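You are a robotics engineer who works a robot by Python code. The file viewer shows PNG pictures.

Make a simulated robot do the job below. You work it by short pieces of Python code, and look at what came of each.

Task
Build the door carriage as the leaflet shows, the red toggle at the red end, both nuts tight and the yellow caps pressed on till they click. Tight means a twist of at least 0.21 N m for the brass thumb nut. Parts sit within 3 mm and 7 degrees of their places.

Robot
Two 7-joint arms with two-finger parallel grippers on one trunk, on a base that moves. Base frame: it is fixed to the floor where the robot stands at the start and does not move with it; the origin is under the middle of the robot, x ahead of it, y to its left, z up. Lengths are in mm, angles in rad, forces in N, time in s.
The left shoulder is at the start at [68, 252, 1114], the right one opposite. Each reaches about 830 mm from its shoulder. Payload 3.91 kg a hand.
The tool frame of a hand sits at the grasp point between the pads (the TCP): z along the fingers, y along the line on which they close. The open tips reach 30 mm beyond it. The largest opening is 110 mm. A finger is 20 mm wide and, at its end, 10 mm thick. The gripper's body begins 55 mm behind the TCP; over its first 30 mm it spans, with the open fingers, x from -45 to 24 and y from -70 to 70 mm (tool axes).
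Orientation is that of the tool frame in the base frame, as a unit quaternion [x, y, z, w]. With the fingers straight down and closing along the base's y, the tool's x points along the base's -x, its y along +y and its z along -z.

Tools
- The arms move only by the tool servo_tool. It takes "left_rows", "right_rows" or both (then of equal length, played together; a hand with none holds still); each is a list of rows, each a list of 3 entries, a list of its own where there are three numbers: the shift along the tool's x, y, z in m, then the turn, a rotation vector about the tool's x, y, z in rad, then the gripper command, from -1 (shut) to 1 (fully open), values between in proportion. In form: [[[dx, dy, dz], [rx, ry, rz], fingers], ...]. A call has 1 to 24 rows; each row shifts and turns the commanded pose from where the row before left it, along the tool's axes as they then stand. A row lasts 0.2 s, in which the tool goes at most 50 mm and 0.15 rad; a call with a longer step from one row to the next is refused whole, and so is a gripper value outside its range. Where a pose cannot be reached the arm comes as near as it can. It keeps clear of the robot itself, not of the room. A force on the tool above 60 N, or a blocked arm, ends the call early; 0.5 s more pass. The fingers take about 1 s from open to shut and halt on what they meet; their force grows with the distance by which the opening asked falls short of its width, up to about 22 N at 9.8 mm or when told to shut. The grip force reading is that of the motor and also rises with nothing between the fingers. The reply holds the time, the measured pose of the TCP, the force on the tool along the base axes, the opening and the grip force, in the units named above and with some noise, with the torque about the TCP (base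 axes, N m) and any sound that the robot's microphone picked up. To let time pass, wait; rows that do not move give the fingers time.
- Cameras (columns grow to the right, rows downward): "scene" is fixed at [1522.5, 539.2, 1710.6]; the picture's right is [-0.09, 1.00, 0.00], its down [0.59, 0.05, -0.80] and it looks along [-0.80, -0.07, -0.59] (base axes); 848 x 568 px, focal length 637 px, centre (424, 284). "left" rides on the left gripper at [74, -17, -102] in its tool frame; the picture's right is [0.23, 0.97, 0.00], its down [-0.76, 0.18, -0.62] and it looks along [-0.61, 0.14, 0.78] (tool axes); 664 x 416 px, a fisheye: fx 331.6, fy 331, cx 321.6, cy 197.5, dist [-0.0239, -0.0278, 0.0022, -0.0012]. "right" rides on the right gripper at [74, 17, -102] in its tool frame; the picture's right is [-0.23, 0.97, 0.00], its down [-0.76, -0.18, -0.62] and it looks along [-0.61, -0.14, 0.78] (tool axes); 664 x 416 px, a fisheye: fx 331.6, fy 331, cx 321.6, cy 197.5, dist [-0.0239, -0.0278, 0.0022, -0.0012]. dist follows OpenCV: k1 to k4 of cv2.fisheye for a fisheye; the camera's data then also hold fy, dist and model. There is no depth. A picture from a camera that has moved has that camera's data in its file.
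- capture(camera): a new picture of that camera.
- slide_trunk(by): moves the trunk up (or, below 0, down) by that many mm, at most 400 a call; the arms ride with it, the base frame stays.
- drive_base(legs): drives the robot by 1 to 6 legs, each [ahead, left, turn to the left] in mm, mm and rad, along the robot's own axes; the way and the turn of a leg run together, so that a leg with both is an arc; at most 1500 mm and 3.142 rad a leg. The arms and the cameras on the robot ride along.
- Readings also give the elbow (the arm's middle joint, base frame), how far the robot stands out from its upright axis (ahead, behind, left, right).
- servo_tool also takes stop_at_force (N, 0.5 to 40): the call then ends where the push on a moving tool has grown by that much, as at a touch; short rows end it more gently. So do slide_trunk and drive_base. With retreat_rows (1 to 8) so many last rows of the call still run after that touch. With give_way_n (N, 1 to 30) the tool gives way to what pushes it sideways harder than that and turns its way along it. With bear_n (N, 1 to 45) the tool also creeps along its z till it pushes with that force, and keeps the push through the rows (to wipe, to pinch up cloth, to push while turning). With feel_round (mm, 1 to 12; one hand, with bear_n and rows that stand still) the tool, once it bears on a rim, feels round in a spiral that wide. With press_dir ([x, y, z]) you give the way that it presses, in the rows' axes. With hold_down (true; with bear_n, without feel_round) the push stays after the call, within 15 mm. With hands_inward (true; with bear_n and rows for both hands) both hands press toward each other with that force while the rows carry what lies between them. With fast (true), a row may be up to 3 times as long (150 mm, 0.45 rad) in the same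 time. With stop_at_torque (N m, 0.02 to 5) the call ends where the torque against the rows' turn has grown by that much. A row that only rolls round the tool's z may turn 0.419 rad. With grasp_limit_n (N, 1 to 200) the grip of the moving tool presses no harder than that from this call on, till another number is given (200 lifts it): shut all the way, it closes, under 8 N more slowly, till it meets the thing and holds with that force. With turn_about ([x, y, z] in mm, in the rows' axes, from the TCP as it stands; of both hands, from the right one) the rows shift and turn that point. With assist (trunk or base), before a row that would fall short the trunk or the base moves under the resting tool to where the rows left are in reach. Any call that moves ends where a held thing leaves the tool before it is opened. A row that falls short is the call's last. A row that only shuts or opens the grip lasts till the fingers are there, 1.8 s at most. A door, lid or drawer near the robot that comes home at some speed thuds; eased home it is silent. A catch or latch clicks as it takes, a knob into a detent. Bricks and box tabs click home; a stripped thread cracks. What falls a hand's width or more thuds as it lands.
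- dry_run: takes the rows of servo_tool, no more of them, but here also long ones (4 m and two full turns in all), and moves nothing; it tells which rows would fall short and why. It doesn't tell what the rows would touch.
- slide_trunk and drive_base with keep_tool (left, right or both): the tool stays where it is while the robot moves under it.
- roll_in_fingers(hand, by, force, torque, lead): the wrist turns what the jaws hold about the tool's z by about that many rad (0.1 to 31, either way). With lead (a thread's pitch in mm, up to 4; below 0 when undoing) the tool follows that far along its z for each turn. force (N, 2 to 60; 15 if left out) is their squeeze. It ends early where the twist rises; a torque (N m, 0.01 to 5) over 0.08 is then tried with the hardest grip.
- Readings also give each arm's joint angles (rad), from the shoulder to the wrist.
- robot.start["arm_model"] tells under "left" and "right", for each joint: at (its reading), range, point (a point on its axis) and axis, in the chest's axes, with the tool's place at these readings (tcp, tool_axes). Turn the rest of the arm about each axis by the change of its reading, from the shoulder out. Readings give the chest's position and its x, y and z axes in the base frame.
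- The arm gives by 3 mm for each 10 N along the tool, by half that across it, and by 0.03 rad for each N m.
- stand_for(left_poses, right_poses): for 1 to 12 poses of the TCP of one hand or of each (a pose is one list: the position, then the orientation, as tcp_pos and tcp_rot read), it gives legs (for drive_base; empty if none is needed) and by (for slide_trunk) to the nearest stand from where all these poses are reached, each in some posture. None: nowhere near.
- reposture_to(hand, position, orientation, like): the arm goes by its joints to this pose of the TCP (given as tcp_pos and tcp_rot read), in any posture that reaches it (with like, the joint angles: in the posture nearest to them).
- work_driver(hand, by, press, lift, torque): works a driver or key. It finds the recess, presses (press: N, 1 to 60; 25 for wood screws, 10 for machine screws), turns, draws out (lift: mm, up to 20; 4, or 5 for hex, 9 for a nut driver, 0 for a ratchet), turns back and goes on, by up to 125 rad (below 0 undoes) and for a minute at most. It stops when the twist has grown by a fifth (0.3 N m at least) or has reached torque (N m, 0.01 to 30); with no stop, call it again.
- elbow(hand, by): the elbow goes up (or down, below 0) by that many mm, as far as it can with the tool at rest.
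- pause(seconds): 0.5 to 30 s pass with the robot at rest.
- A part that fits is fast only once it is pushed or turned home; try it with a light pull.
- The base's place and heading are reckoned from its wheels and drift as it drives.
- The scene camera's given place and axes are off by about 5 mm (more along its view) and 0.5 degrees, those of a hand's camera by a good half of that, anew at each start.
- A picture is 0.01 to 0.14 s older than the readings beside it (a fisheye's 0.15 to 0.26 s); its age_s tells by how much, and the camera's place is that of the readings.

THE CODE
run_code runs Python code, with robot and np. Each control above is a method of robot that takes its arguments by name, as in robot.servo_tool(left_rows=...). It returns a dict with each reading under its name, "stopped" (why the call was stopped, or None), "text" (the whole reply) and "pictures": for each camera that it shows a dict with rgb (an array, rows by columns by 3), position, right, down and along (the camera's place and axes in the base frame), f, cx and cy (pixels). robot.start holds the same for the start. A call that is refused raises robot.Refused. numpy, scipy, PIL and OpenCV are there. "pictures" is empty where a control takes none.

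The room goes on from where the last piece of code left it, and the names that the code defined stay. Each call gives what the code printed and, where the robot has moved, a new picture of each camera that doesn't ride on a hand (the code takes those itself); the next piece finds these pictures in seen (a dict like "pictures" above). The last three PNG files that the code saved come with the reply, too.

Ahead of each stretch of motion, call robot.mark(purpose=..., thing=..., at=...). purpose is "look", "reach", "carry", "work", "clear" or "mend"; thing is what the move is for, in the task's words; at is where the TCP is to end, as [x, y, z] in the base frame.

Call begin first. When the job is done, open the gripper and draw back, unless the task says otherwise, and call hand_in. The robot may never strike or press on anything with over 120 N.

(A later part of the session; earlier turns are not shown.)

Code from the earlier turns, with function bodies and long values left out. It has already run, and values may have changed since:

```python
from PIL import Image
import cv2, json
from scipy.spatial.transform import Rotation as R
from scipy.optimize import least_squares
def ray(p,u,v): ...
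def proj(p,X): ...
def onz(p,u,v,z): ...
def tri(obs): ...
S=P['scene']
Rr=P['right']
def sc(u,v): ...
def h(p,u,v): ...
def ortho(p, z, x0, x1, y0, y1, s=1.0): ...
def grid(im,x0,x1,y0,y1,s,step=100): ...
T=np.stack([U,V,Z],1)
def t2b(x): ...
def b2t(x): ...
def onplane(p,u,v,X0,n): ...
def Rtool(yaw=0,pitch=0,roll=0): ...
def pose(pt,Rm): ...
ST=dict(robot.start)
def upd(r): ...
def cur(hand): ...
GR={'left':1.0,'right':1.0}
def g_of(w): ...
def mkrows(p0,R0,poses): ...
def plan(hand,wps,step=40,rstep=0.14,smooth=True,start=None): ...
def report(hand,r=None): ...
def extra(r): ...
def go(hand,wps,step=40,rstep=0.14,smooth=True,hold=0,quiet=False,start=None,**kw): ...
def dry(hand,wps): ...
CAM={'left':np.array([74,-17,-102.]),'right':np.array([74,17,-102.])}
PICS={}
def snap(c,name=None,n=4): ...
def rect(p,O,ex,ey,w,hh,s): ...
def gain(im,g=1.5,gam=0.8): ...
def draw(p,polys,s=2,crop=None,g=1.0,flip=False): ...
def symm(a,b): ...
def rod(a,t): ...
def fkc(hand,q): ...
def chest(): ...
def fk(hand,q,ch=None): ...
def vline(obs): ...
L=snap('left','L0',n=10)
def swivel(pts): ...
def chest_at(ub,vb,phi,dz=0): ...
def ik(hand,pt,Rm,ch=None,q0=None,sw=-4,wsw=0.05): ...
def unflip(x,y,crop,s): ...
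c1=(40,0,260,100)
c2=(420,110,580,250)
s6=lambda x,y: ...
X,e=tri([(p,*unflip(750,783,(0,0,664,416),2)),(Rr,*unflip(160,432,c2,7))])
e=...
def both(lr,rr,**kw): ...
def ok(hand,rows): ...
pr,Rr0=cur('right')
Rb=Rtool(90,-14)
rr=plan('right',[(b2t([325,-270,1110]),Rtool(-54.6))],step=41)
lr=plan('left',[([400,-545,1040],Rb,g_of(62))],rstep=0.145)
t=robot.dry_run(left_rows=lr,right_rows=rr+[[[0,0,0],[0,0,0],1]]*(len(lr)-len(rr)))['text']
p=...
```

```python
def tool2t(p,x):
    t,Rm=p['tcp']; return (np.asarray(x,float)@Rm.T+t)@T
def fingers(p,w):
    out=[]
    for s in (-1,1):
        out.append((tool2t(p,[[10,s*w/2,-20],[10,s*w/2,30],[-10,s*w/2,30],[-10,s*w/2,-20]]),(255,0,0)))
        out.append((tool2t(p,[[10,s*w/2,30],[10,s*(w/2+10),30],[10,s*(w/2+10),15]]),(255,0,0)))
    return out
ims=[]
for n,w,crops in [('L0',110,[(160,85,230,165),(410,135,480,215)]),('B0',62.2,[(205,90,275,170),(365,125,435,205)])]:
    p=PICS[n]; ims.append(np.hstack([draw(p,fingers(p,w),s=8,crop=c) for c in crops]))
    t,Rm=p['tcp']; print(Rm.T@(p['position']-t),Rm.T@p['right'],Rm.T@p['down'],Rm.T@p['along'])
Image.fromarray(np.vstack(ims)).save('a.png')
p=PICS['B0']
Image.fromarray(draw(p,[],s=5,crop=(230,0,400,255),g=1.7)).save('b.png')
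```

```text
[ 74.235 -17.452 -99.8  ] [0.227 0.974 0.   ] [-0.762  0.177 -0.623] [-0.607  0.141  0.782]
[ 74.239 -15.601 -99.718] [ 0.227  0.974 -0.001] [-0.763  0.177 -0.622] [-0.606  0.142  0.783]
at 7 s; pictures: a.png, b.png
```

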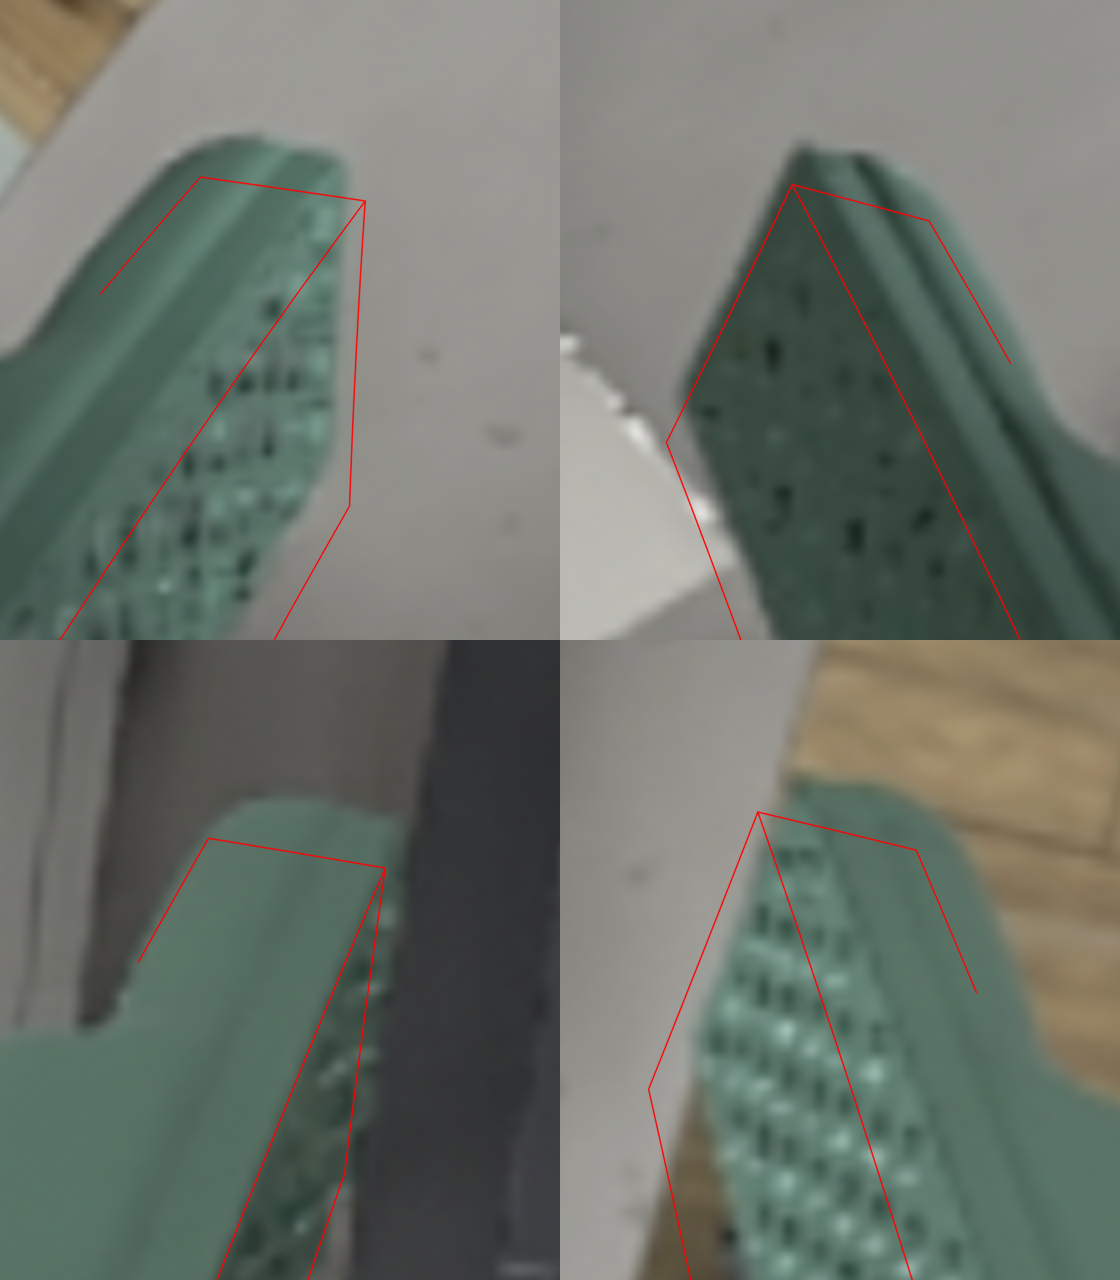

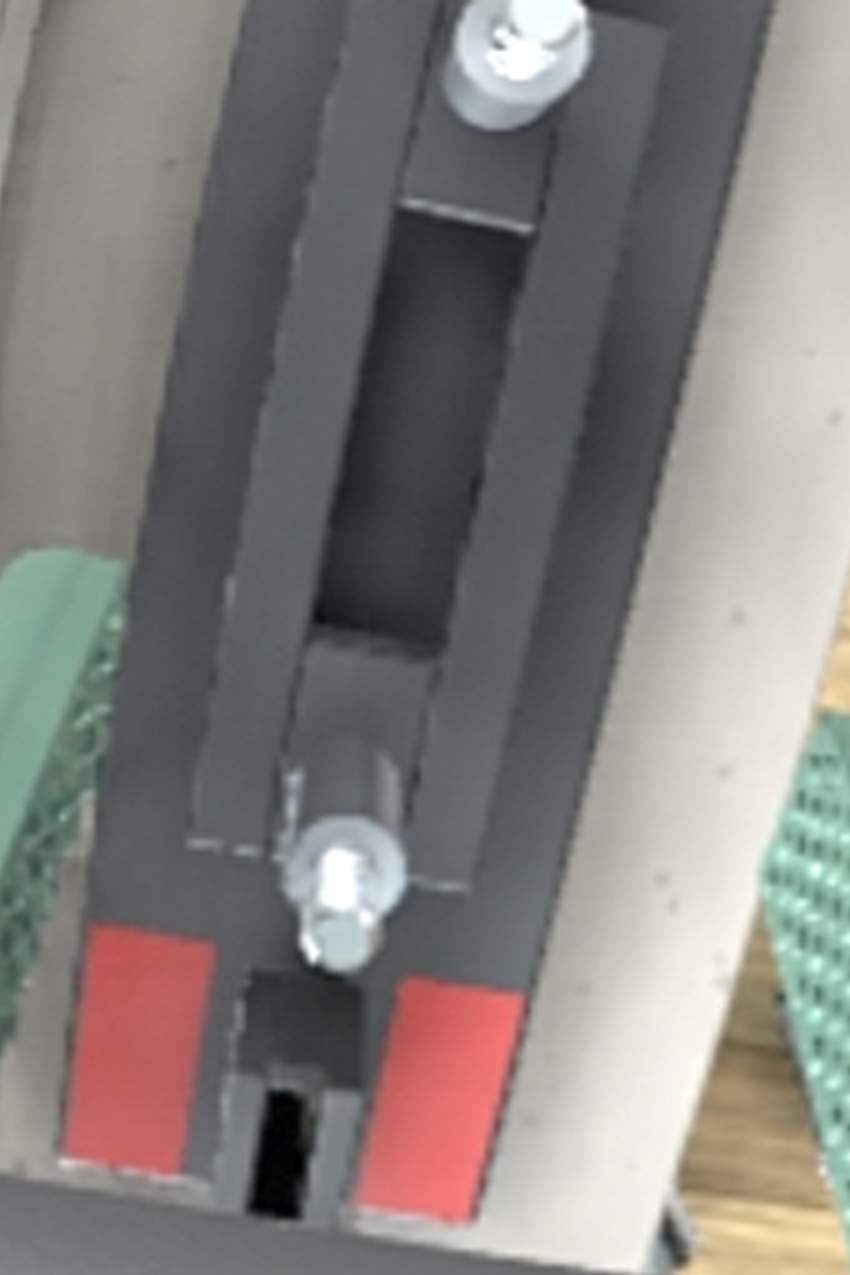

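```python
def orth(M):
    u,s,vt=np.linalg.svd(M); return u@vt
RC={'left':orth(np.array([[0.2272,0.9738,0],[-0.762,0.1778,-0.6227],[-0.6064,0.1415,0.7825]]).T),'right':orth(np.array([[-0.2272,0.9738,0],[-0.762,-0.1778,-0.6227],[-0.6064,-0.1415,0.7825]]).T)}
CAL={'left':np.zeros(6),'right':np.zeros(6),'scene':np.zeros(6)}
def raw(p):
    if 'raw' not in p: p['raw']=(np.array(p['position'],float),orth(np.stack([p['right'],p['down'],p['along']],1)))
    return p['raw']
def fix(p,c=None,cal=None):
    if c: p['cam']=c
    c=p['cam']; pos,Rc=raw(p); x=CAL[c] if cal is None else cal
    if c=='scene':
        p['position']=pos+x[:3]; R2=Rc@R.from_rotvec(x[3:]).as_matrix()
    else:
        Rh=Rc@RC[c].T; th=pos-Rh@CAM[c]; p['H']=(th,Rh)
        p['position']=pos+Rh@x[:3]; R2=Rc@R.from_rotvec(x[3:]).as_matrix()
    p['right'],p['down'],p['along']=R2.T
    return p
def tool2t(p,x):
    t,Rm=p['H']; return (np.asarray(x,float)@Rm.T+t)@T
def t2tool(p,x):
    t,Rm=p['H']; return (np.asarray(x,float)@T.T-t)@Rm
for n,c in [('L0','left'),('L1','left'),('B0','left'),('lf0','right'),('lf1','right')]: fix(PICS[n],c)
PICS['R0']=fix(Rr,'right'); PICS['S0']=fix(S,'scene')
for n in ['L0','L1','B0','lf0','lf1']:
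    p=PICS[n]; print(n,'H - read',b2t(p['H'][0]-p['tcp'][0]),R.from_matrix(p['tcp'][1].T@p['H'][1]).as_rotvec())
for i in range(4):
    r=robot.capture(camera='left'); print(r['pictures']['left']['position'],r['pictures']['left']['along'],r.get('left_tcp_pos'),r.get('time_s'))
def cp(c,s,x,y): return np.array([c[0]+(x+.5)/s-.5,c[1]+(y+.5)/s-.5])
FO=[('L0',[10,-55,30],cp((160,85),8,350,157)),('L0',[-10,-55,30],cp((160,85),8,333,455)),('L0',[10,55,30],cp((410,135),8,798-560,141)),('L0',[-10,55,30],cp((410,135),8,675-560,392)),
('B0',[10,-31.1,30],cp((205,90),8,406,821-640)),('B0',[10,31.1,30],cp((365,125),8,789-560,770-640))]
def f(x):
    r=[]
    for n,X,uv in FO[:5]:
        p=fix(PICS[n],cal=x); r+=list((proj(p,t2b(tool2t(p,X)))-uv)/0.5)
    return np.concatenate([r,x[:3]/2.5,x[3:]/0.005])
r=least_squares(f,np.zeros(6),x_scale=[1,1,1,.003,.003,.003]); print(r.x*[1,1,1,1000,1000,1000],r.fun)
CAL['left']=r.x
for n in PICS: fix(PICS[n])
p=PICS['B0']
for z in [940,946.5]:
    print(z,[b2t(onz(p,*cp((230,0),5,*uv),z))[:2].round(1) for uv in [(62,1160),(476,1220),(92,923),(525,995),(243,0),(778,0)]])
```

```text
L0 H - read [-0.459 -0.155 -2.133] [-0.    -0.001  0.   ]
L1 H - read [ 1.093  0.215 -1.366] [-0.    -0.001  0.001]
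B0 H - read [-1.491 -0.885 -2.182] [-0.001  0.001  0.   ]
lf0 H - read [-1.813  0.699  0.943] [ 0.002  0.    -0.003]
lf1 H - read [-1.064 -0.99   1.772] [ 0.001 -0.001  0.   ]
[ 723.3   -3.2 1156.9] [-0.406  0.115 -0.907] None None
[ 723.3   -3.2 1156.9] [-0.406  0.115 -0.907] None None
[ 723.3   -3.2 1156.9] [-0.406  0.115 -0.907] None None
[ 723.3   -3.2 1156.9] [-0.406  0.115 -0.907] None None
[-2.342  0.814  2.421 -3.872 -2.82   2.917] [-0.201 -1.203  0.378  1.742 -0.188 -1.259 -0.865  1.739  0.719 -0.796 -0.937  0.326  0.969 -0.774 -0.564  0.583]
940 [array([ 435.7, -455.6]), array([ 371.7, -457.2]), array([ 435.7, -495.1]), array([ 373.3, -495.9]), array([ 438.7, -622.9]), array([ 372.9, -639.2])]
946.5 [array([ 435. , -459.7]), array([ 373. , -461.3]), array([ 435.1, -498. ]), array([ 374.5, -498.8]), array([ 438. , -621.9]), array([ 374.2, -637.7])]
at 7 s; pictures: none, as the robot has not moved
```

```python
def view(p,X,half=30,s=8,polys=[],g=1.5,flip=False,ticks=True):
    uv=proj(p,t2b(X)); hw,hh=(half,half) if np.isscalar(half) else half
    x0=int(round(uv[0]-hw)); y0=int(round(uv[1]-hh)); H_,W_=p['rgb'].shape[:2]
    x0=int(np.clip(x0,0,W_-2*hw)); y0=int(np.clip(y0,0,H_-2*hh))
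    im=draw(p,polys,s=s,crop=(x0,y0,x0+2*hw,y0+2*hh),g=g).copy()
    if ticks:
        for x in range((x0//10+1)*10,x0+2*hw,10):
            X_=int((x-x0+.5)*s); cv2.line(im,(X_,0),(X_,8),(255,255,0),1); cv2.putText(im,str(x),(X_-12,20),0,0.4,(255,255,0),1)
        for y in range((y0//10+1)*10,y0+2*hh,10):
            Y_=int((y-y0+.5)*s); cv2.line(im,(0,Y_),(8,Y_),(255,255,0),1); cv2.putText(im,str(y),(10,Y_+4),0,0.4,(255,255,0),1)
    print('crop origin',(x0,y0),'s',s)
    return im
def save(im,n='a.png'): Image.fromarray(np.ascontiguousarray(im)).save(n)
save(np.hstack([view(PICS[n],[405,-470,940],40,8) for n in ['L0','L1']]))
save(draw(PICS['L1'],[],g=1.3),'b.png')
```

```text
crop origin (133, 140) s 8
crop origin (121, 74) s 8
at 7 s; pictures: a.png, b.png
```

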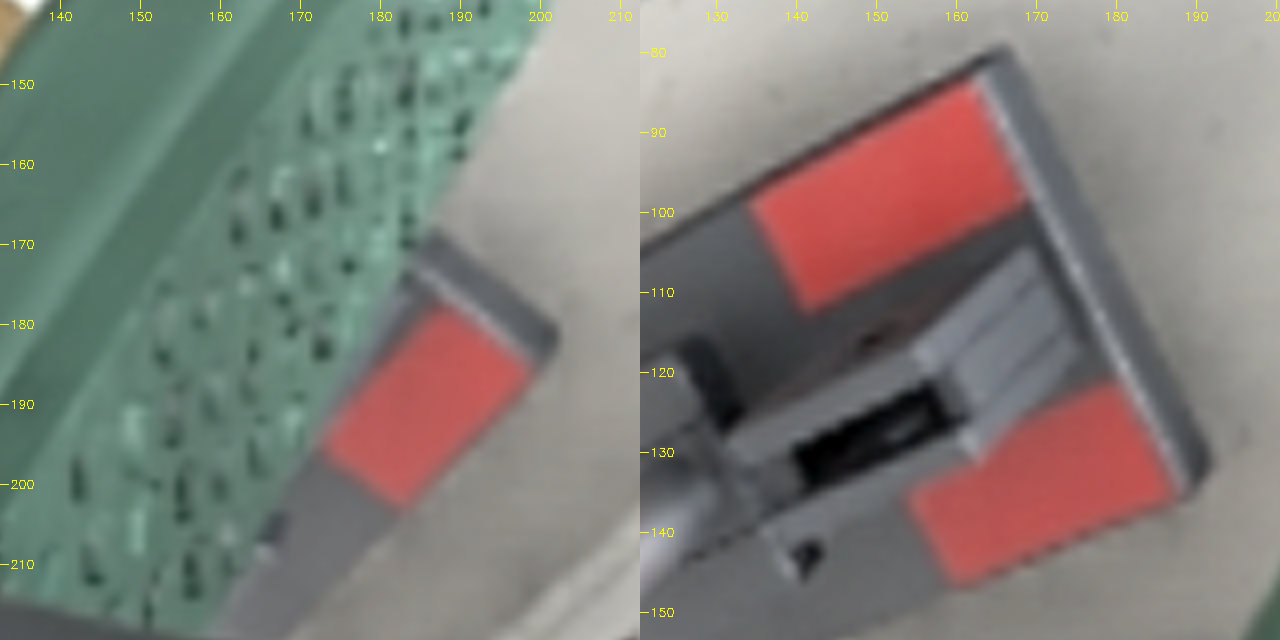

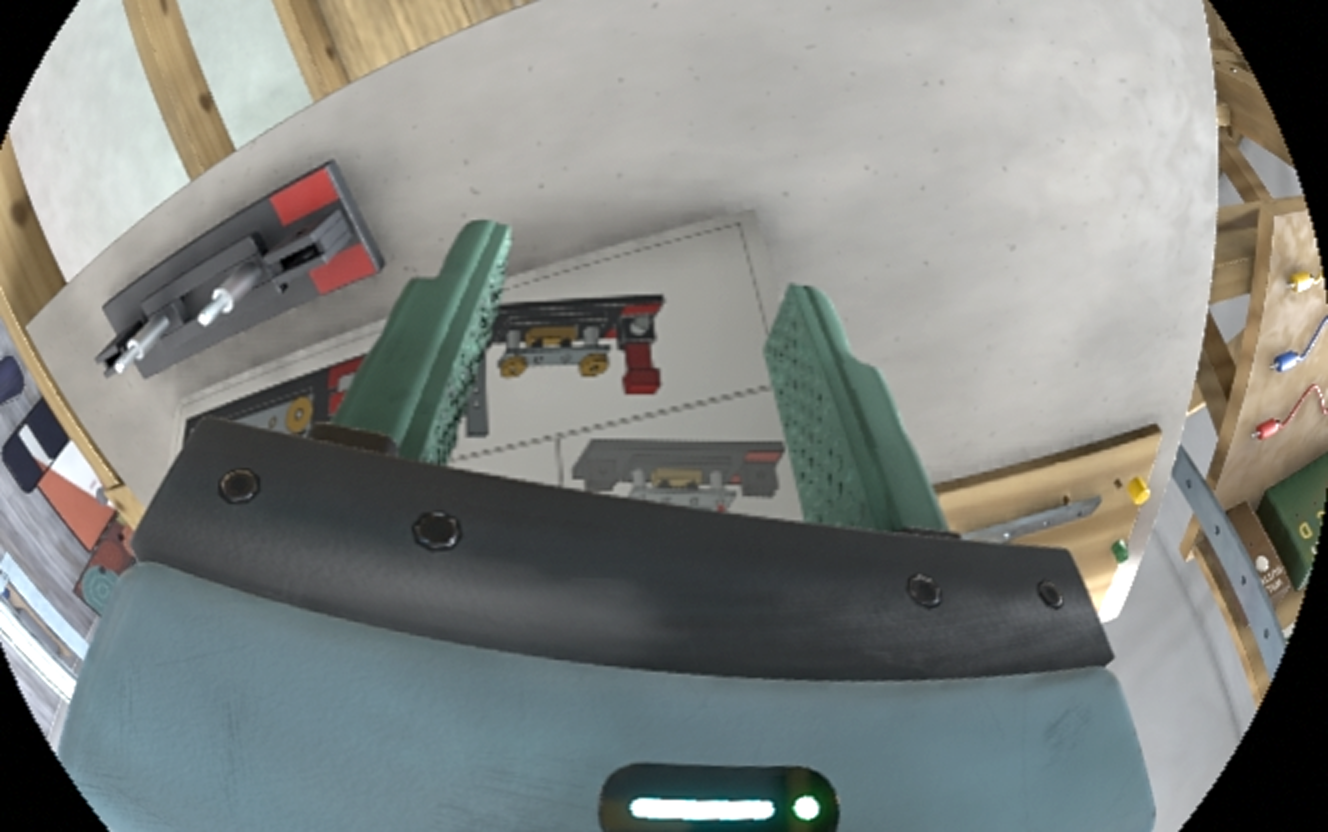

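```python
TR={}  # name -> {pic:(u,v)}
def add(name,pic,uv,sig=0.4): TR.setdefault(name,{})[pic]=(np.array(uv,float),sig)
for k,uv in dict(rEO=(64,1158),rEI=(182,1174),rMI=(214,941),rMO=(91,922),fEI=(354,1205),fEO=(473,1221),fMO=(525,995),fMI=(401,976)).items(): add(k,'B0',cp((230,0),5,*uv))
for k,uv in dict(rEO=(533,366),rEI=(446,304),rMI=(320,448),rMO=(404,510)).items(): add(k,'L0',cp((133,140),8,*uv))
for k,uv in dict(rEO=(1180,492),rEI=(1118,381),rMI=(906,495),rMO=(957,590),fEO=(973,81),fEI=(1030,200),fMI=(806,315),fMO=(747,203)).items(): add(k,'L1',cp((121,74),8,uv[0]-640,uv[1]))
def handmask(p,w):
    m=np.full(p['rgb'].shape[:2],255,np.uint8)
    if p['cam']=='scene': return m
    body=np.array([(20,416),(25,370),(60,270),(98,203),(300,235),(540,268),(562,330),(585,416)],float)
    if p['cam']=='right': body[:,0]=646-body[:,0]
    cv2.fillPoly(m,[body.astype(np.int32)],0)
    for s_ in (-1,1):
        pts=[[x,s_*(w/2+dy),z] for x in (-12,12) for dy,z in [(-1.5,33),(12,33),(20,10),(-1.5,-55),(25,-55)]]
        uv=proj(p,tool2t(p,pts)@T.T); cv2.fillConvexPoly(m,cv2.convexHull(uv.astype(np.int32)),0)
    m[p['rgb'].max(2)<12]=0
    return m
def planematch(tag,names,ws,O,ex,ey,w,hh,s,win=14,srch=14,nmax=40,thr=0.8):
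    O,ex,ey=map(lambda a:np.array(a,float),(O,ex,ey)); ims={};ms={}
    for n,w_ in zip(names,ws):
        p=PICS[n]; ims[n]=cv2.GaussianBlur(cv2.cvtColor(rect(p,O,ex,ey,w,hh,s),cv2.COLOR_RGB2GRAY).astype(np.float32),(0,0),1.2)
        q=dict(p); q['rgb']=handmask(p,w_); ms[n]=cv2.erode((rect(q,O,ex,ey,w,hh,s)>200).astype(np.uint8),np.ones((2*win+9,2*win+9),np.uint8),borderValue=0)
    cnt=0
    for i,a in enumerate(names):
        for b_ in names[i+1:]:
            m=ms[a]&ms[b_]; e=win+srch+1; m[:e]=0;m[-e:]=0;m[:,:e]=0;m[:,-e:]=0
            if m.sum()<10: continue
            cs=cv2.goodFeaturesToTrack(ims[a],nmax,0.05,win,mask=m,blockSize=9); c0=cnt
            for c in ([] if cs is None else cs[:,0].astype(int)):
                t=ims[a][c[1]-win:c[1]+win+1,c[0]-win:c[0]+win+1]; I=ims[b_][c[1]-win-srch:c[1]+win+srch+1,c[0]-win-srch:c[0]+win+srch+1]
                rs=cv2.matchTemplate(I,t,cv2.TM_CCOEFF_NORMED); y,x=np.unravel_index(rs.argmax(),rs.shape)
                if rs.max()<thr or x in(0,2*srch) or y in (0,2*srch): continue
                dx=0.5*(rs[y,x-1]-rs[y,x+1])/(rs[y,x-1]-2*rs[y,x]+rs[y,x+1]); dy=0.5*(rs[y-1,x]-rs[y+1,x])/(rs[y-1,x]-2*rs[y,x]+rs[y+1,x])
                c2=c+[x+dx-srch,y+dy-srch]; nm='%s_%s_%s_%d'%(tag,a,b_,cnt); cnt+=1
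                add(nm,a,proj(PICS[a],t2b(O+ex*c[0]/s+ey*c[1]/s)),0.5); add(nm,b_,proj(PICS[b_],t2b(O+ex*c2[0]/s+ey*c2[1]/s)),0.5)
            print(a,b_,cnt-c0,end='; ')
planematch('leaf',['B0','L1','L0','lf0','lf1','R0'],[62,62,110,110,110,110],[628,-245,1200],[0,-1,0],[-.5,0,-.866],430,310,1.5)
def camdirs(p,uvs):
    q=dict(p); q['position']=np.zeros(3); q['right'],q['down'],q['along']=np.eye(3)
    return np.array([ray(q,*uv)[1] for uv in uvs])
def BA(cams=('left','right'),useF=True,verbose=True,sigF=0.7):
    names=[k for k in TR if len(TR[k])>1]; ob=[(i,pn,uv,sg) for i,k in enumerate(names) for pn,(uv,sg) in TR[k].items()]
    pn=sorted({o[1] for o in ob}|{o[0] for o in FO}); pi=np.array([pn.index(o[1]) for o in ob]); ti=np.array([o[0] for o in ob])
    D=np.array([camdirs(PICS[o[1]],[o[2]])[0] for o in ob]); wt=np.array([PICS[o[1]]['f']/o[3] for o in ob]); rng=np.full(len(ob),300.)
    def f(x,full=False):
        nonlocal rng
        for n in pn:
            c=PICS[n]['cam']; fix(PICS[n],cal=x[6*cams.index(c):6*cams.index(c)+6] if c in cams else None)
        O=np.array([PICS[n]['position'] for n in pn])[pi]; Rs=np.array([np.stack([PICS[n]['right'],PICS[n]['down'],PICS[n]['along']],1) for n in pn])[pi]
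        d=np.einsum('nij,nj->ni',Rs,D); M=np.eye(3)-d[:,:,None]*d[:,None,:]; rg=np.full(len(ob),300.)
        for it in range(2):
            w2=(wt/rg)**2; A=np.zeros((len(names),3,3)); b=np.zeros((len(names),3))
            np.add.at(A,ti,M*w2[:,None,None]); np.add.at(b,ti,np.einsum('nij,nj->ni',M,O)*w2[:,None])
            X=np.linalg.solve(A,b[...,None])[...,0]; rg=np.linalg.norm(X[ti]-O,axis=1)
        e=np.einsum('nij,nj->ni',M,X[ti]-O)*(wt/rg)[:,None]
        rf=[(proj(PICS[n],t2b(tool2t(PICS[n],X_)))-uv)/sigF for n,X_,uv in FO] if useF else [np.zeros(2)]
        pr=x/np.concatenate([[5,5,5,.009,.009,.009] if c=='scene' else [2.5,2.5,2.5,.005,.005,.005] for c in cams])
        if full: return X,e,rf
        return np.concatenate([e.ravel(),np.ravel(rf),pr])
    r=least_squares(f,np.concatenate([CAL[c] for c in cams]),x_scale=[1,1,1,.003,.003,.003]*len(cams),loss='soft_l1',f_scale=2,diff_step=None)
    X,e,rf=f(r.x,True); sd=np.sqrt(np.diag(np.linalg.inv(r.jac.T@r.jac))); k=np.array([1,1,1,1e3,1e3,1e3])
    for i,c in enumerate(cams):
        CAL[c]=r.x[6*i:6*i+6]
        if verbose: print(c,(CAL[c]*k).round(2),'sd',(sd[6*i:6*i+6]*k).round(2))
    for n in PICS: fix(PICS[n])
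    if verbose: print({n:round(float(np.median(np.linalg.norm(e[pi==i],axis=1))),2) for i,n in enumerate(pn) if (pi==i).any()},'F',np.ravel(rf).round(1))
    return {k:b2t(X[i]) for i,k in enumerate(names)}
FO=FO[:5]
print(); X=BA(useF=False); X=BA()
for k in list(X)[:8]: print(k,X[k].round(1))
```

```text
B0 lf0 24; B0 lf1 25; B0 R0 4; L1 L0 19; L1 lf0 19; L1 lf1 3; L1 R0 18; L0 lf0 0; L0 lf1 0; L0 R0 19; lf0 lf1 40; lf0 R0 40; lf1 R0 40; 
left [ 2.88 -2.87 -6.46 -5.93  9.45  9.49] sd [0.71 1.09 1.15 2.76 3.28 3.46]
right [ 1.74  0.66 -3.18 -9.87 -7.53 -5.94] sd [0.52 0.74 0.98 1.18 1.3  1.47]
{'B0': 0.15, 'L0': 0.19, 'L1': 0.19, 'R0': 0.32, 'lf0': 0.33, 'lf1': 0.42} F [0. 0.]
left [-0.97  0.65 -1.95  3.68 -0.42 10.33] sd [0.55 0.55 0.67 2.24 2.06 2.84]
right [ 3.27 -0.35  1.15 -7.36 -8.2   0.03] sd [0.4  0.7  0.73 1.11 1.13 1.16]
{'B0': 0.18, 'L0': 0.46, 'L1': 0.37, 'R0': 0.41, 'lf0': 0.32, 'lf1': 0.54} F [ 2.3  2.3  2.8  3.  -6.6 -1.9 -5.8 -0.5  0.9  1.9]
rEO [ 435.9 -453.1  934.8]
rEI [ 417.6 -453.8  935. ]
rMI [ 418.7 -494.3  935.8]
rMO [ 436.4 -494.1  935.8]
fEI [ 390.1 -453.6  935.6]
fEO [ 371.2 -453.9  935.5]
fMO [ 372.  -494.9  937.1]
fMI [ 390.5 -494.5  937. ]
at 7 s; pictures: none, as the robot has not moved
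```

```python
PICS['R0']['tcp']=(np.array(robot.start['right_tcp_pos']),R.from_quat(robot.start['right_tcp_rot']).as_matrix())
ALPHA=0.0
def fix(p,c=None,cal=None):
    if c: p['cam']=c
    c=p['cam']; pos,Rc=raw(p); x=CAL[c] if cal is None else cal
    R2=Rc@R.from_rotvec(x[3:]).as_matrix()
    if c=='scene': p['position']=pos+x[:3]
    else:
        Rh=Rc@RC[c].T; th=pos-Rh@CAM[c]; th=th+ALPHA*(p['tcp'][0]-th); p['H']=(th,Rh)
        p['position']=th+Rh@(CAM[c]+x[:3])
    p['right'],p['down'],p['along']=R2.T
    return p
for ALPHA in [0,0.5,1,1.5]:
    print('alpha',ALPHA); X=BA(useF=False); X=BA(); print(X['rEO'],X['fMO'])
```

```text
alpha 0
left [ 2.88 -2.87 -6.46 -5.93  9.45  9.49] sd [0.71 1.09 1.15 2.76 3.28 3.46]
right [ 1.74  0.66 -3.18 -9.87 -7.53 -5.94] sd [0.52 0.74 0.98 1.18 1.3  1.47]
{'B0': 0.15, 'L0': 0.19, 'L1': 0.19, 'R0': 0.32, 'lf0': 0.33, 'lf1': 0.42} F [0. 0.]
left [-0.97  0.66 -1.95  3.67 -0.43 10.32] sd [0.55 0.55 0.67 2.24 2.06 2.84]
right [ 3.27 -0.34  1.14 -7.36 -8.2   0.02] sd [0.4  0.7  0.73 1.1  1.13 1.15]
{'B0': 0.18, 'L0': 0.46, 'L1': 0.37, 'R0': 0.41, 'lf0': 0.32, 'lf1': 0.54} F [ 2.3  2.3  2.8  3.  -6.6 -1.9 -5.9 -0.5  0.9  1.9]
[ 435.873 -453.108  934.83 ] [ 371.955 -494.893  937.085]
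alpha 0.5
left [ 0.91  0.69 -7.52 -0.32 -0.15  5.75] sd [0.67 0.95 1.16 2.58 2.84 3.26]
right [  1.8    3.67  -4.89 -14.49 -10.84  -7.09] sd [0.52 0.72 0.98 1.18 1.3  1.46]
{'B0': 0.12, 'L0': 0.29, 'L1': 0.24, 'R0': 0.38, 'lf0': 0.36, 'lf1': 0.49} F [0. 0.]
left [-1.38  1.21 -1.19  2.7  -2.52  5.6 ] sd [0.51 0.49 0.61 2.07 1.93 2.53]
right [  3.64   3.02   0.28 -11.1  -12.38   0.04] sd [0.39 0.69 0.69 1.12 1.1  1.09]
{'B0': 0.2, 'L0': 0.16, 'L1': 0.27, 'R0': 0.44, 'lf0': 0.4, 'lf1': 0.61} F [ 1.6  0.7  2.   1.6 -5.6 -1.8 -5.2 -0.2  0.5  0.6]
[ 436.15  -453.076  937.226] [ 372.805 -494.846  939.371]
alpha 1
left [ -1.08   3.94 -10.32   5.24  -9.11   0.54] sd [0.68 1.1  1.06 2.71 3.32 3.06]
right [  1.03   5.19  -7.26 -19.85  -9.72  -9.  ] sd [0.2  0.54 0.88 1.11 0.55 1.35]
{'B0': 0.17, 'L0': 0.62, 'L1': 0.32, 'R0': 0.43, 'lf0': 0.5, 'lf1': 0.57} F [0. 0.]
left [-1.78  1.28  0.16 -1.12 -4.35  0.9 ] sd [0.47 0.48 0.54 2.   1.91 2.36]
right [  2.76   2.83   0.4  -11.26  -9.85   2.11] sd [0.38 0.6  0.61 1.14 0.88 1.  ]
{'B0': 0.19, 'L0': 0.49, 'L1': 0.48, 'R0': 0.5, 'lf0': 0.57, 'lf1': 0.74} F [ 1.6 -1.3  1.8  0.  -3.  -1.7 -3.1 -0.   1.1 -1.1]
[ 436.671 -453.152  940.299] [ 374.131 -494.707  942.188]
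alpha 1.5
left [ -3.3    8.45 -11.05  12.11 -21.76  -2.66] sd [0.75 1.28 1.13 3.09 3.86 3.14]
right [  0.99   8.23  -8.98 -23.49 -13.95 -10.17] sd [0.53 0.72 0.99 1.33 1.24 1.43]
{'B0': 0.17, 'L0': 0.93, 'L1': 0.44, 'R0': 0.51, 'lf0': 0.51, 'lf1': 0.65} F [0. 0.]
left [-1.74  2.03  0.02  0.33 -5.41 -3.24] sd [0.49 0.46 0.56 2.04 1.9  2.4 ]
right [  4.93  10.95  -1.58 -20.61 -22.96  -0.49] sd [0.39 0.65 0.64 1.15 1.06 1.03]
{'B0': 0.25, 'L0': 1.27, 'L1': 0.7, 'R0': 0.68, 'lf0': 0.64, 'lf1': 0.83} F [ 0.6 -1.8  0.7 -0.5 -4.3 -1.  -4.5  0.7 -0.2 -1.3]
[ 436.713 -452.936  941.678] [ 374.299 -494.721  943.551]
at 7 s; pictures: none, as the robot has not moved
```

```python
ALPHA=0.0; X=BA(verbose=False)
p=PICS['B0']
pk=[b2t(onz(p,*cp((230,0),5,*uv),945)) for uv in [(400,203),(531,228),(313,634),(440,658)]]; print(np.round(pk,1),np.mean(pk,0))
print([b2t(onz(p,*cp((230,0),5,*uv),945)).round(1) for uv in [(187,843),(470,888),(668,30)]])
cB=np.mean(pk,0)
Rb=Rtool(90,-10)
tgt=np.array([cB[0]+1.2,cB[1]+4.2,982])
rows=plan('left',[(tgt,Rb,g_of(52))],step=25)
if ok('left',rows+[[[0,0,0.02],[0,0,0],g_of(52)]]):
    go('left',[(tgt,Rb,g_of(52))],step=25)
    p=snap('left','B1'); save(draw(p,[],g=1.4))
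```

```text
[[ 412.9 -601.8  945. ]
 [ 396.1 -602.1  945. ]
 [ 412.4 -543.9  945. ]
 [ 395.4 -543.9  945. ]] [ 404.226 -572.952  945.   ]
[array([ 424.1, -512.1,  945. ]), array([ 384.6, -512.8,  945. ]), array([ 385. , -632.8,  945. ])]
DRY left hand would fall short: row 3 (row 3: the arm would meet the robot's body; short by 13.0 mm and 0.017 rad; no clear posture reaches the last pose from here; it does with the base 100.0 mm ahead and 0.0 to the left; it does with the tool turned by [0.087, -0.506, 0.07] rad about the base axes; with assist the robot looks for a place from which the rows are in reach)
at 7 s; pictures: scene
```

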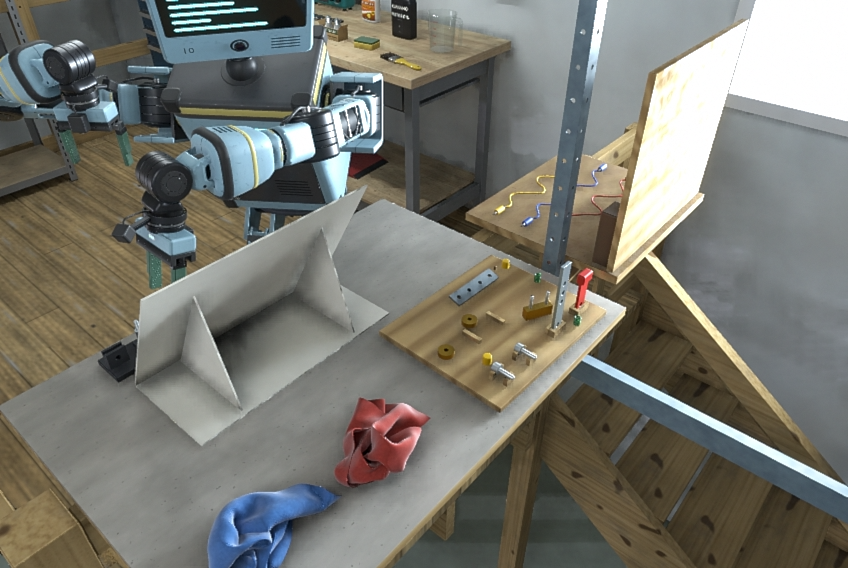

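```python
for pit in [-13,-14,-15,-16,-18,-20]:
    Rb=Rtool(90,pit); tgt=np.array([cB[0]+1.2,cB[1]+0.8+0.32*abs(pit),982])
    rows=plan('left',[(tgt,Rb,g_of(52)),(tgt-[0,0,18],)],step=25,smooth=False)
    q,e,pts=ik('left',tgt,Rb); print(pit,q.round(2))
    if ok('left',rows): break
go('left',[(tgt,Rb,g_of(52))],step=25)
p=fix(snap('left','B1'),'left'); save(draw(p,[],g=1.4)); print(ST['left_joint angles'],b2t(p['H'][0]))
```

```text
-13 [ 2.14 -0.16 -1.48  0.43 -1.61  1.44 -0.03]
  >> left joints allow a turn about the tool's z of: [2.967, -2.967]
left tcp [ 404.8 -566.4  980.4] z [ 0.002 -0.224 -0.974] y [-1.     0.004 -0.003] F [0.4 0.3 0.1] M [0.   0.01 0.01] w 51.9 gf 0.0 stop None t 8.0
[2.204, -0.15, -1.773, 0.45, -1.309, 1.365, -0.033] [ 405.258 -566.576  980.288]
at 8 s; pictures: scene, a.png
```

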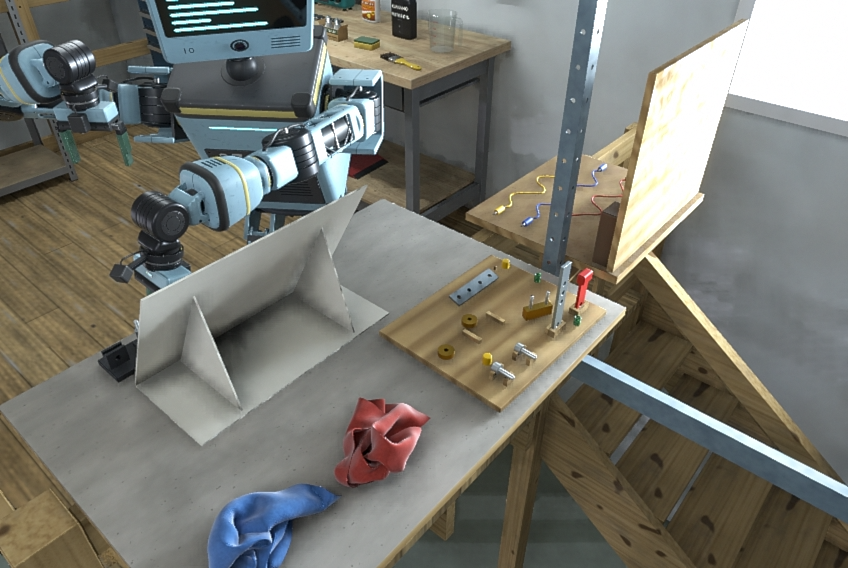

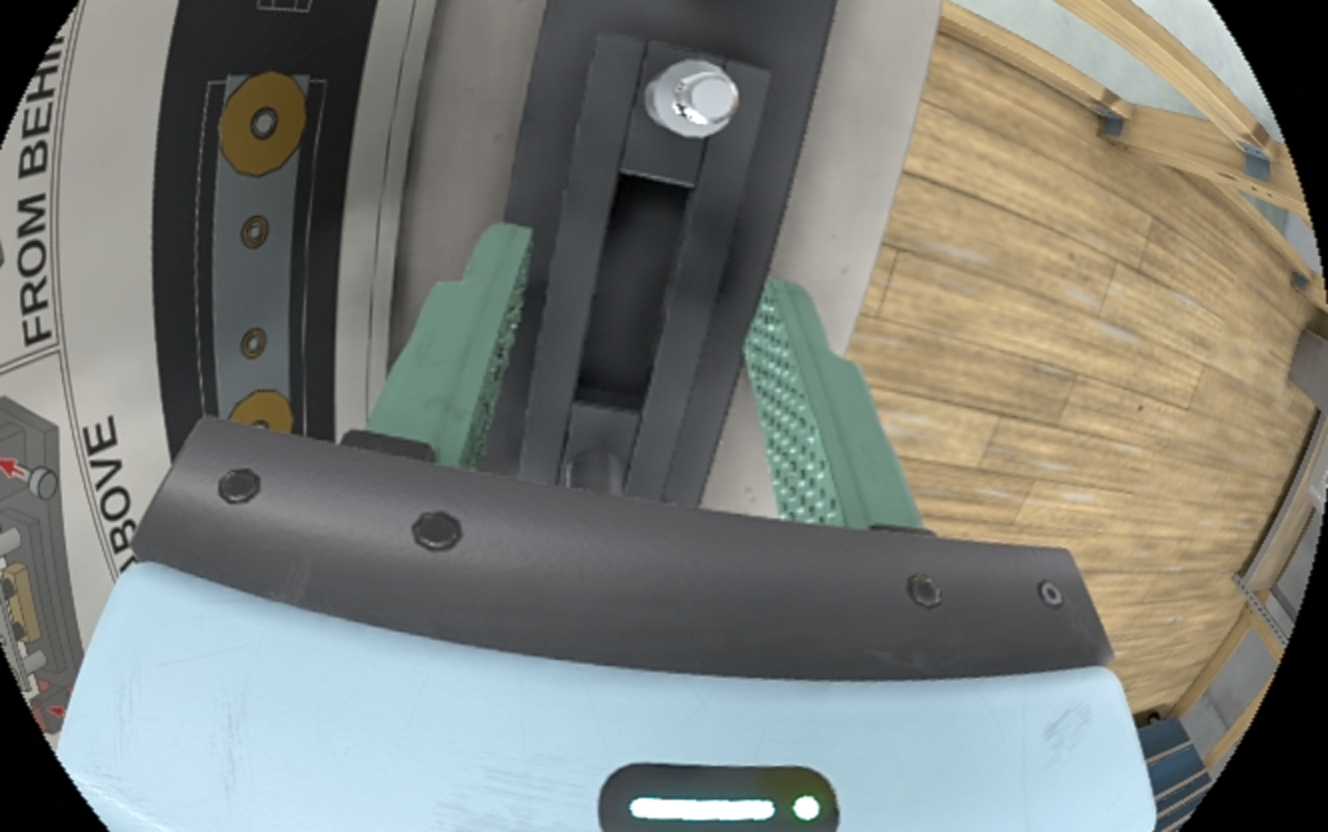

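```python
p=PICS['B1']
save(draw(p,fingers(p,51.9),s=5,crop=(230,0,430,255),g=1.7))
```

```text
at 8 s; pictures: a.png
```

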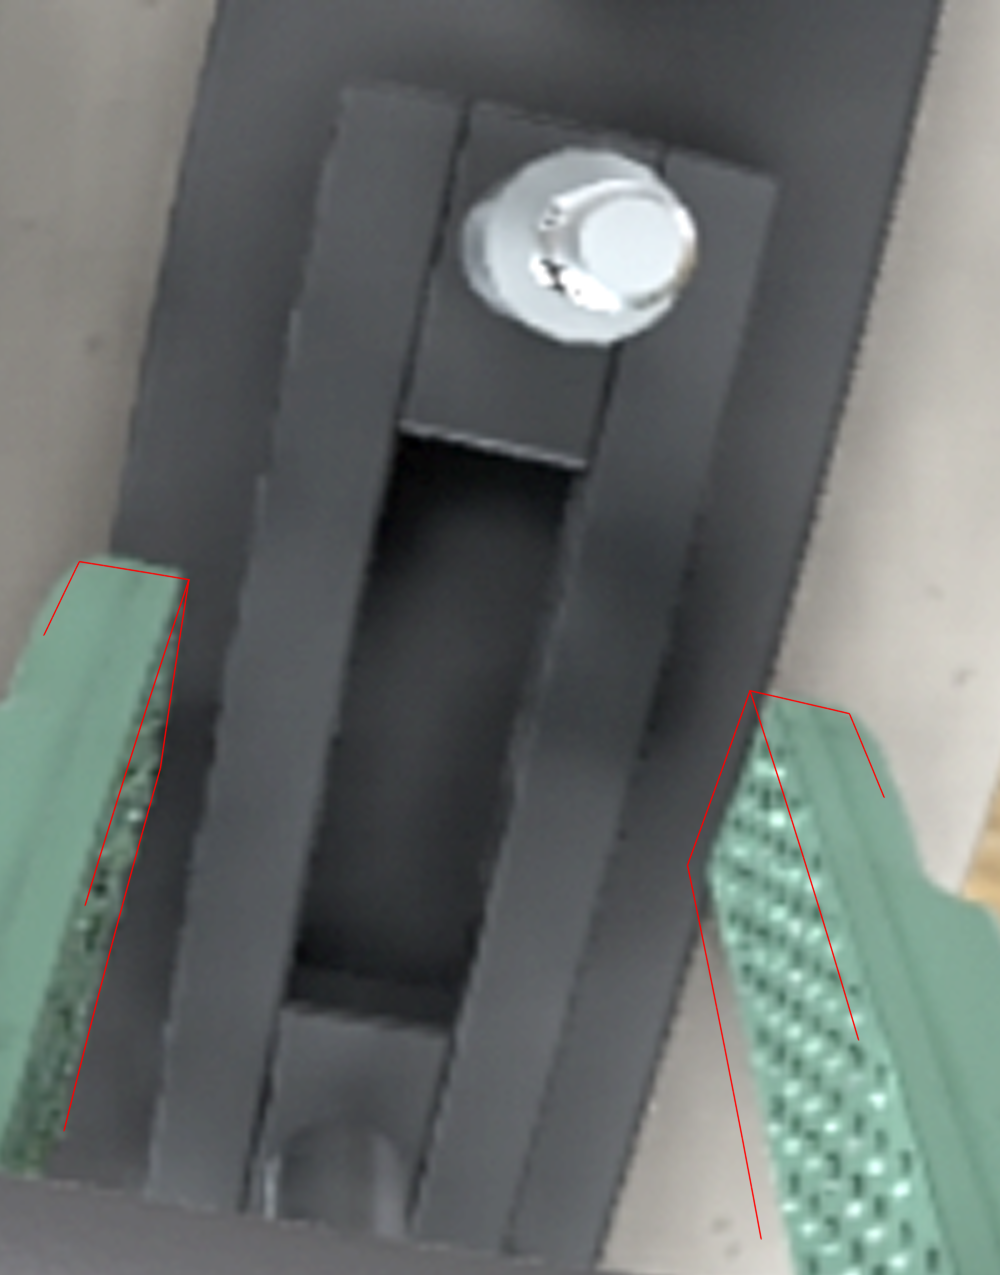

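```python
for k,a,b_ in [('pk0',(400,203),(400,425)),('pk1',(531,228),(586,465)),('pk2',(311,641),(280,1008)),('pk3',(438,663),(450,1032)),('rl',(668,30),(779,178))]:
    add(k,'B0',cp((230,0),5,*a)); add(k,'B1',cp((230,0),5,*b_))
planematch('leafB',['B0','B1'],[62,52],[628,-245,1200],[0,-1,0],[-.5,0,-.866],430,310,2.5,win=18,srch=25)
FO0=[('L0',1,-1,110,cp((160,85),8,350,157)),('L0',-1,-1,110,cp((160,85),8,333,455)),('L0',1,1,110,cp((410,135),8,798-560,141)),('L0',-1,1,110,cp((410,135),8,675-560,392)),
('B0',1,-1,62.1,cp((205,90),8,406,821-640)),('B1',1,-1,52,cp((230,0),5,183,571)),('B1',1,1,52,cp((230,0),5,769,695)),('B1',-1,1,52,cp((230,0),5,706,868))]
for ALPHA in [0,1]:
  for dl in [0.5,1.0,1.5,2.0]:
    FO=[(n,[10*sx,sy*(w/2+dl),30],uv) for n,sx,sy,w,uv in FO0]; print('\nalpha',ALPHA,'dl',dl); X=BA()
ALPHA=0; X=BA(useF=False)
```

```text
B0 B1 10; 
alpha 0 dl 0.5
left [ -0.59   3.23  -2.54   6.51 -11.66 -11.26] sd [0.45 0.38 0.58 1.68 1.73 1.97]
right [ 2.62  0.97 -0.16 -8.92 -6.54 -2.5 ] sd [0.37 0.64 0.65 1.07 1.07 1.04]
{'B0': 0.21, 'B1': 0.99, 'L0': 0.56, 'L1': 0.65, 'R0': 0.45, 'lf0': 0.39, 'lf1': 0.46} F [ 1.9 -0.8  1.8 -0.6 -6.1  1.5 -6.   2.5 -0.5 -0.  -0.3  0.6 -5.   0.4 -5.4  0.5]

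alpha 0 dl 1.0
left [ -0.34   2.73  -3.11   6.18 -10.08 -11.89] sd [0.44 0.39 0.56 1.68 1.74 2.02]
right [ 2.42  1.16 -0.56 -9.19 -6.26 -3.28] sd [0.37 0.64 0.63 1.06 1.07 1.02]
{'B0': 0.21, 'B1': 1.08, 'L0': 0.58, 'L1': 0.62, 'R0': 0.46, 'lf0': 0.37, 'lf1': 0.45} F [ 1.8 -1.1  1.6 -1.  -4.9  1.9 -4.9  2.7 -0.9 -0.3 -0.8  0.3 -3.2  0.9 -3.8  0.7]

alpha 0 dl 1.5
left [  0.03   2.34  -3.81   5.76  -8.88 -12.76] sd [0.42 0.39 0.53 1.68 1.74 2.06]
right [ 2.21  1.41 -1.12 -9.58 -6.08 -4.26] sd [0.37 0.63 0.61 1.05 1.07 0.99]
{'B0': 0.2, 'B1': 1.16, 'L0': 0.63, 'L1': 0.63, 'R0': 0.45, 'lf0': 0.37, 'lf1': 0.44} F [ 1.6 -1.3  1.4 -1.5 -4.2  2.3 -4.1  2.7 -1.4 -0.5 -1.4  0.1 -1.8  1.3 -2.4  0.8]

alpha 0 dl 2.0
left [  0.5    2.12  -4.66   5.25  -8.17 -13.81] sd [0.4  0.39 0.5  1.68 1.74 2.08]
right [  1.97   1.73  -1.83 -10.1   -6.02  -5.46] sd [0.37 0.63 0.58 1.05 1.07 0.96]
{'B0': 0.18, 'B1': 1.22, 'L0': 0.65, 'L1': 0.61, 'R0': 0.44, 'lf0': 0.36, 'lf1': 0.43} F [ 1.4 -1.5  1.1 -2.1 -3.9  2.6 -3.7  2.7 -2.2 -0.7 -2.3 -0.1 -0.9  1.7 -1.5  0.8]

alpha 1 dl 0.5
left [-1.55  0.77  0.42 -2.3  -3.17 -0.04] sd [0.27 0.28 0.35 1.34 1.27 1.46]
right [  3.22   3.26   0.81 -12.59 -10.24   2.86] sd [0.31 0.49 0.19 1.08 0.75 0.67]
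{'B0': 0.23, 'B1': 0.36, 'L0': 0.53, 'L1': 0.48, 'R0': 0.55, 'lf0': 0.53, 'lf1': 0.75} F [ 0.9 -1.   1.1  0.3 -1.  -0.5 -1.2  1.1  0.6 -0.7  1.1 -0.1 -0.4 -1.  -1.2 -0.3]

alpha 1 dl 1.0
left [-0.53  0.6  -0.82 -4.72 -3.22 -1.31] sd [0.27 0.28 0.33 1.4  1.29 1.39]
right [  2.42   3.4   -1.03 -12.36 -10.27   0.48] sd [0.3  0.49 0.21 1.08 0.75 0.65]
{'B0': 0.19, 'B1': 0.28, 'L0': 0.6, 'L1': 0.46, 'R0': 0.51, 'lf0': 0.53, 'lf1': 0.71} F [ 1.1 -1.1  1.3 -0.4 -1.4 -0.3 -1.5  0.7 -0.  -0.8  0.3 -0.3  0.1 -0.7 -0.6 -0.6]

alpha 1 dl 1.5
left [ 0.02  0.29 -1.96 -4.92 -2.04 -2.73] sd [0.33 0.29 0.4  1.48 1.32 1.47]
right [  2.25   3.86  -1.73 -13.39 -10.06  -0.92] sd [0.32 0.48 0.49 1.03 0.7  0.84]
{'B0': 0.18, 'B1': 0.24, 'L0': 0.67, 'L1': 0.53, 'R0': 0.51, 'lf0': 0.54, 'lf1': 0.7} F [ 1.2 -1.4  1.3 -1.1 -1.4 -0.  -1.4  0.5 -0.6 -1.  -0.4 -0.5  0.9 -0.4  0.2 -0.7]

alpha 1 dl 2.0
left [ 0.56  0.02 -3.05 -5.2  -0.99 -3.97] sd [0.32 0.31 0.38 1.45 1.35 1.44]
right [  2.02   4.31  -2.54 -14.13  -9.98  -2.39] sd [0.25 0.49 0.36 1.01 0.73 0.73]
{'B0': 0.21, 'B1': 0.19, 'L0': 0.68, 'L1': 0.51, 'R0': 0.52, 'lf0': 0.5, 'lf1': 0.67} F [ 1.1 -1.6  1.2 -1.7 -1.4  0.2 -1.3  0.4 -1.2 -1.3 -1.2 -0.8  1.7 -0.1  1.  -0.9]
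left [  2.13   5.34  -7.93   5.35 -17.1  -16.08] sd [0.55 0.89 1.17 1.78 2.76 2.9 ]
right [  1.55   2.84  -4.99 -12.71  -7.88  -9.79] sd [0.52 0.75 0.99 1.17 1.33 1.48]
{'B0': 0.17, 'B1': 0.72, 'L0': 0.51, 'L1': 0.48, 'R0': 0.41, 'lf0': 0.3, 'lf1': 0.4} F [0. 0.]
at 8 s; pictures: none, as the robot has not moved
```

```python
ALPHA=1.0; DL=0.9
FO=[(n,[10*sx,sy*(w/2+DL),30],uv) for n,sx,sy,w,uv in FO0]
TRall=dict(TR)
TR={k:v for k,v in TRall.items() if all(PICS[n]['cam']=='left' for n in v)}
for ALPHA in [0.5,0.75,1.0]:
    X=BA(cams=('left',))
    print({k:X[k].round(1) for k in ['rEO','rMO','fEO','fMO','pk0','pk1','pk2','pk3','rl']})
```

```text
left [-1.18  1.79 -0.27  0.39 -8.09 -7.81] sd [0.37 0.31 0.42 1.87 1.61 1.79]
{'B0': 0.51, 'B1': 0.46, 'L0': 0.39, 'L1': 0.43} F [ 0.6 -1.5  0.7 -0.5 -0.8  1.4 -1.2  2.7 -0.4 -0.8 -0.  -0.1  0.   0.4 -0.9  0.9]
{'rEO': array([ 436.2, -454.2,  940.5]), 'rMO': array([ 437.1, -494.7,  942.2]), 'fEO': array([ 372.8, -456. ,  940.6]), 'fMO': array([ 374.2, -496.4,  942.9]), 'pk0': array([ 415.8, -599.6,  953.8]), 'pk1': array([ 399.9, -599.9,  956.4]), 'pk2': array([ 415.3, -543.3,  954.2]), 'pk3': array([ 398.7, -543.5,  952.9]), 'rl': array([ 389.9, -628.6,  956.8])}
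left [-1.1   1.28  0.16 -2.63 -6.23 -4.33] sd [0.35 0.29 0.39 1.81 1.5  1.63]
{'B0': 0.45, 'B1': 0.21, 'L0': 0.33, 'L1': 0.45} F [ 0.3 -1.3  0.5 -0.2 -0.3  0.7 -0.7  2.  -0.4 -0.8  0.  -0.2  0.5 -0.1 -0.5  0.4]
{'rEO': array([ 436.5, -453.8,  941. ]), 'rMO': array([ 437.4, -494.3,  942.6]), 'fEO': array([ 373.1, -455.2,  940.9]), 'fMO': array([ 374.4, -495.7,  943. ]), 'pk0': array([ 415.7, -599.3,  951.9]), 'pk1': array([ 399.7, -599.6,  955. ]), 'pk2': array([ 415.3, -542.4,  952.6]), 'pk3': array([ 398.6, -542.6,  951.5]), 'rl': array([ 389.7, -628.4,  956. ])}
left [-1.03  0.76  0.56 -5.43 -4.22 -1.  ] sd [0.35 0.28 0.38 1.79 1.45 1.56]
{'B0': 0.39, 'B1': 0.26, 'L0': 0.88, 'L1': 0.8} F [ 0.1 -1.1  0.4  0.1  0.1  0.  -0.2  1.4 -0.4 -0.7  0.1 -0.2  0.9 -0.5  0.   0. ]
{'rEO': array([ 436.9, -453.4,  941.4]), 'rMO': array([ 437.7, -493.9,  942.9]), 'fEO': array([ 373.4, -454.5,  941.2]), 'fMO': array([ 374.6, -494.9,  943.1]), 'pk0': array([ 415.6, -598.9,  950.1]), 'pk1': array([ 399.5, -599.2,  953.7]), 'pk2': array([ 415.4, -541.6,  951. ]), 'pk3': array([ 398.5, -541.7,  950.1]), 'rl': array([ 389.5, -628.2,  955.3])}
at 8 s; pictures: none, as the robot has not moved
```

```python
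def here(hand='left'): return b2t(cur(hand)[0])
def rel(hand,d,g=None,**kw): return go(hand,[(here(hand)+np.array(d,float),None,g)],**kw)
def grip(hand,g,n=1,**kw):
    r=upd(robot.servo_tool(**{hand+'_rows':[[[0,0,0],[0,0,0],g]]*n},**kw)); GR[hand]=g; extra(r); report(hand); return r
def extra(r):
    ls=[l for l in r['text'].split('\n') if not any(l.startswith(k) for k in ['time_s','left_','right_','trunk travel','robot x','stands out','chest ']) and 'joints allow' not in l]
    if ls: print('  >>',' | '.join(ls))
x=here()
go('left',[(x+[2.2,0.8,-2],),(x+[2.2,0.8,-14],)],step=2,smooth=False,stop_at_force=3)
```

```text
>> stopped in row 8 (left hand): the force on the tool changed by as much as was asked; the commanded pose now lies on the row's line, as far along as the tool got
left tcp [ 405.7 -567.3  968. ] z [ 0.002 -0.224 -0.974] y [-1.     0.004 -0.003] F [ 0.3 -0.5  0.4] M [-0.02  0.02 -0.01] w 52.0 gf 0.0 stop stopped in row 8 (left hand): the force on the tool changed by as much as was asked; the commanded pose now lies on the row's line, as far along as the tool got t 10.4
at 10 s; pictures: scene
```

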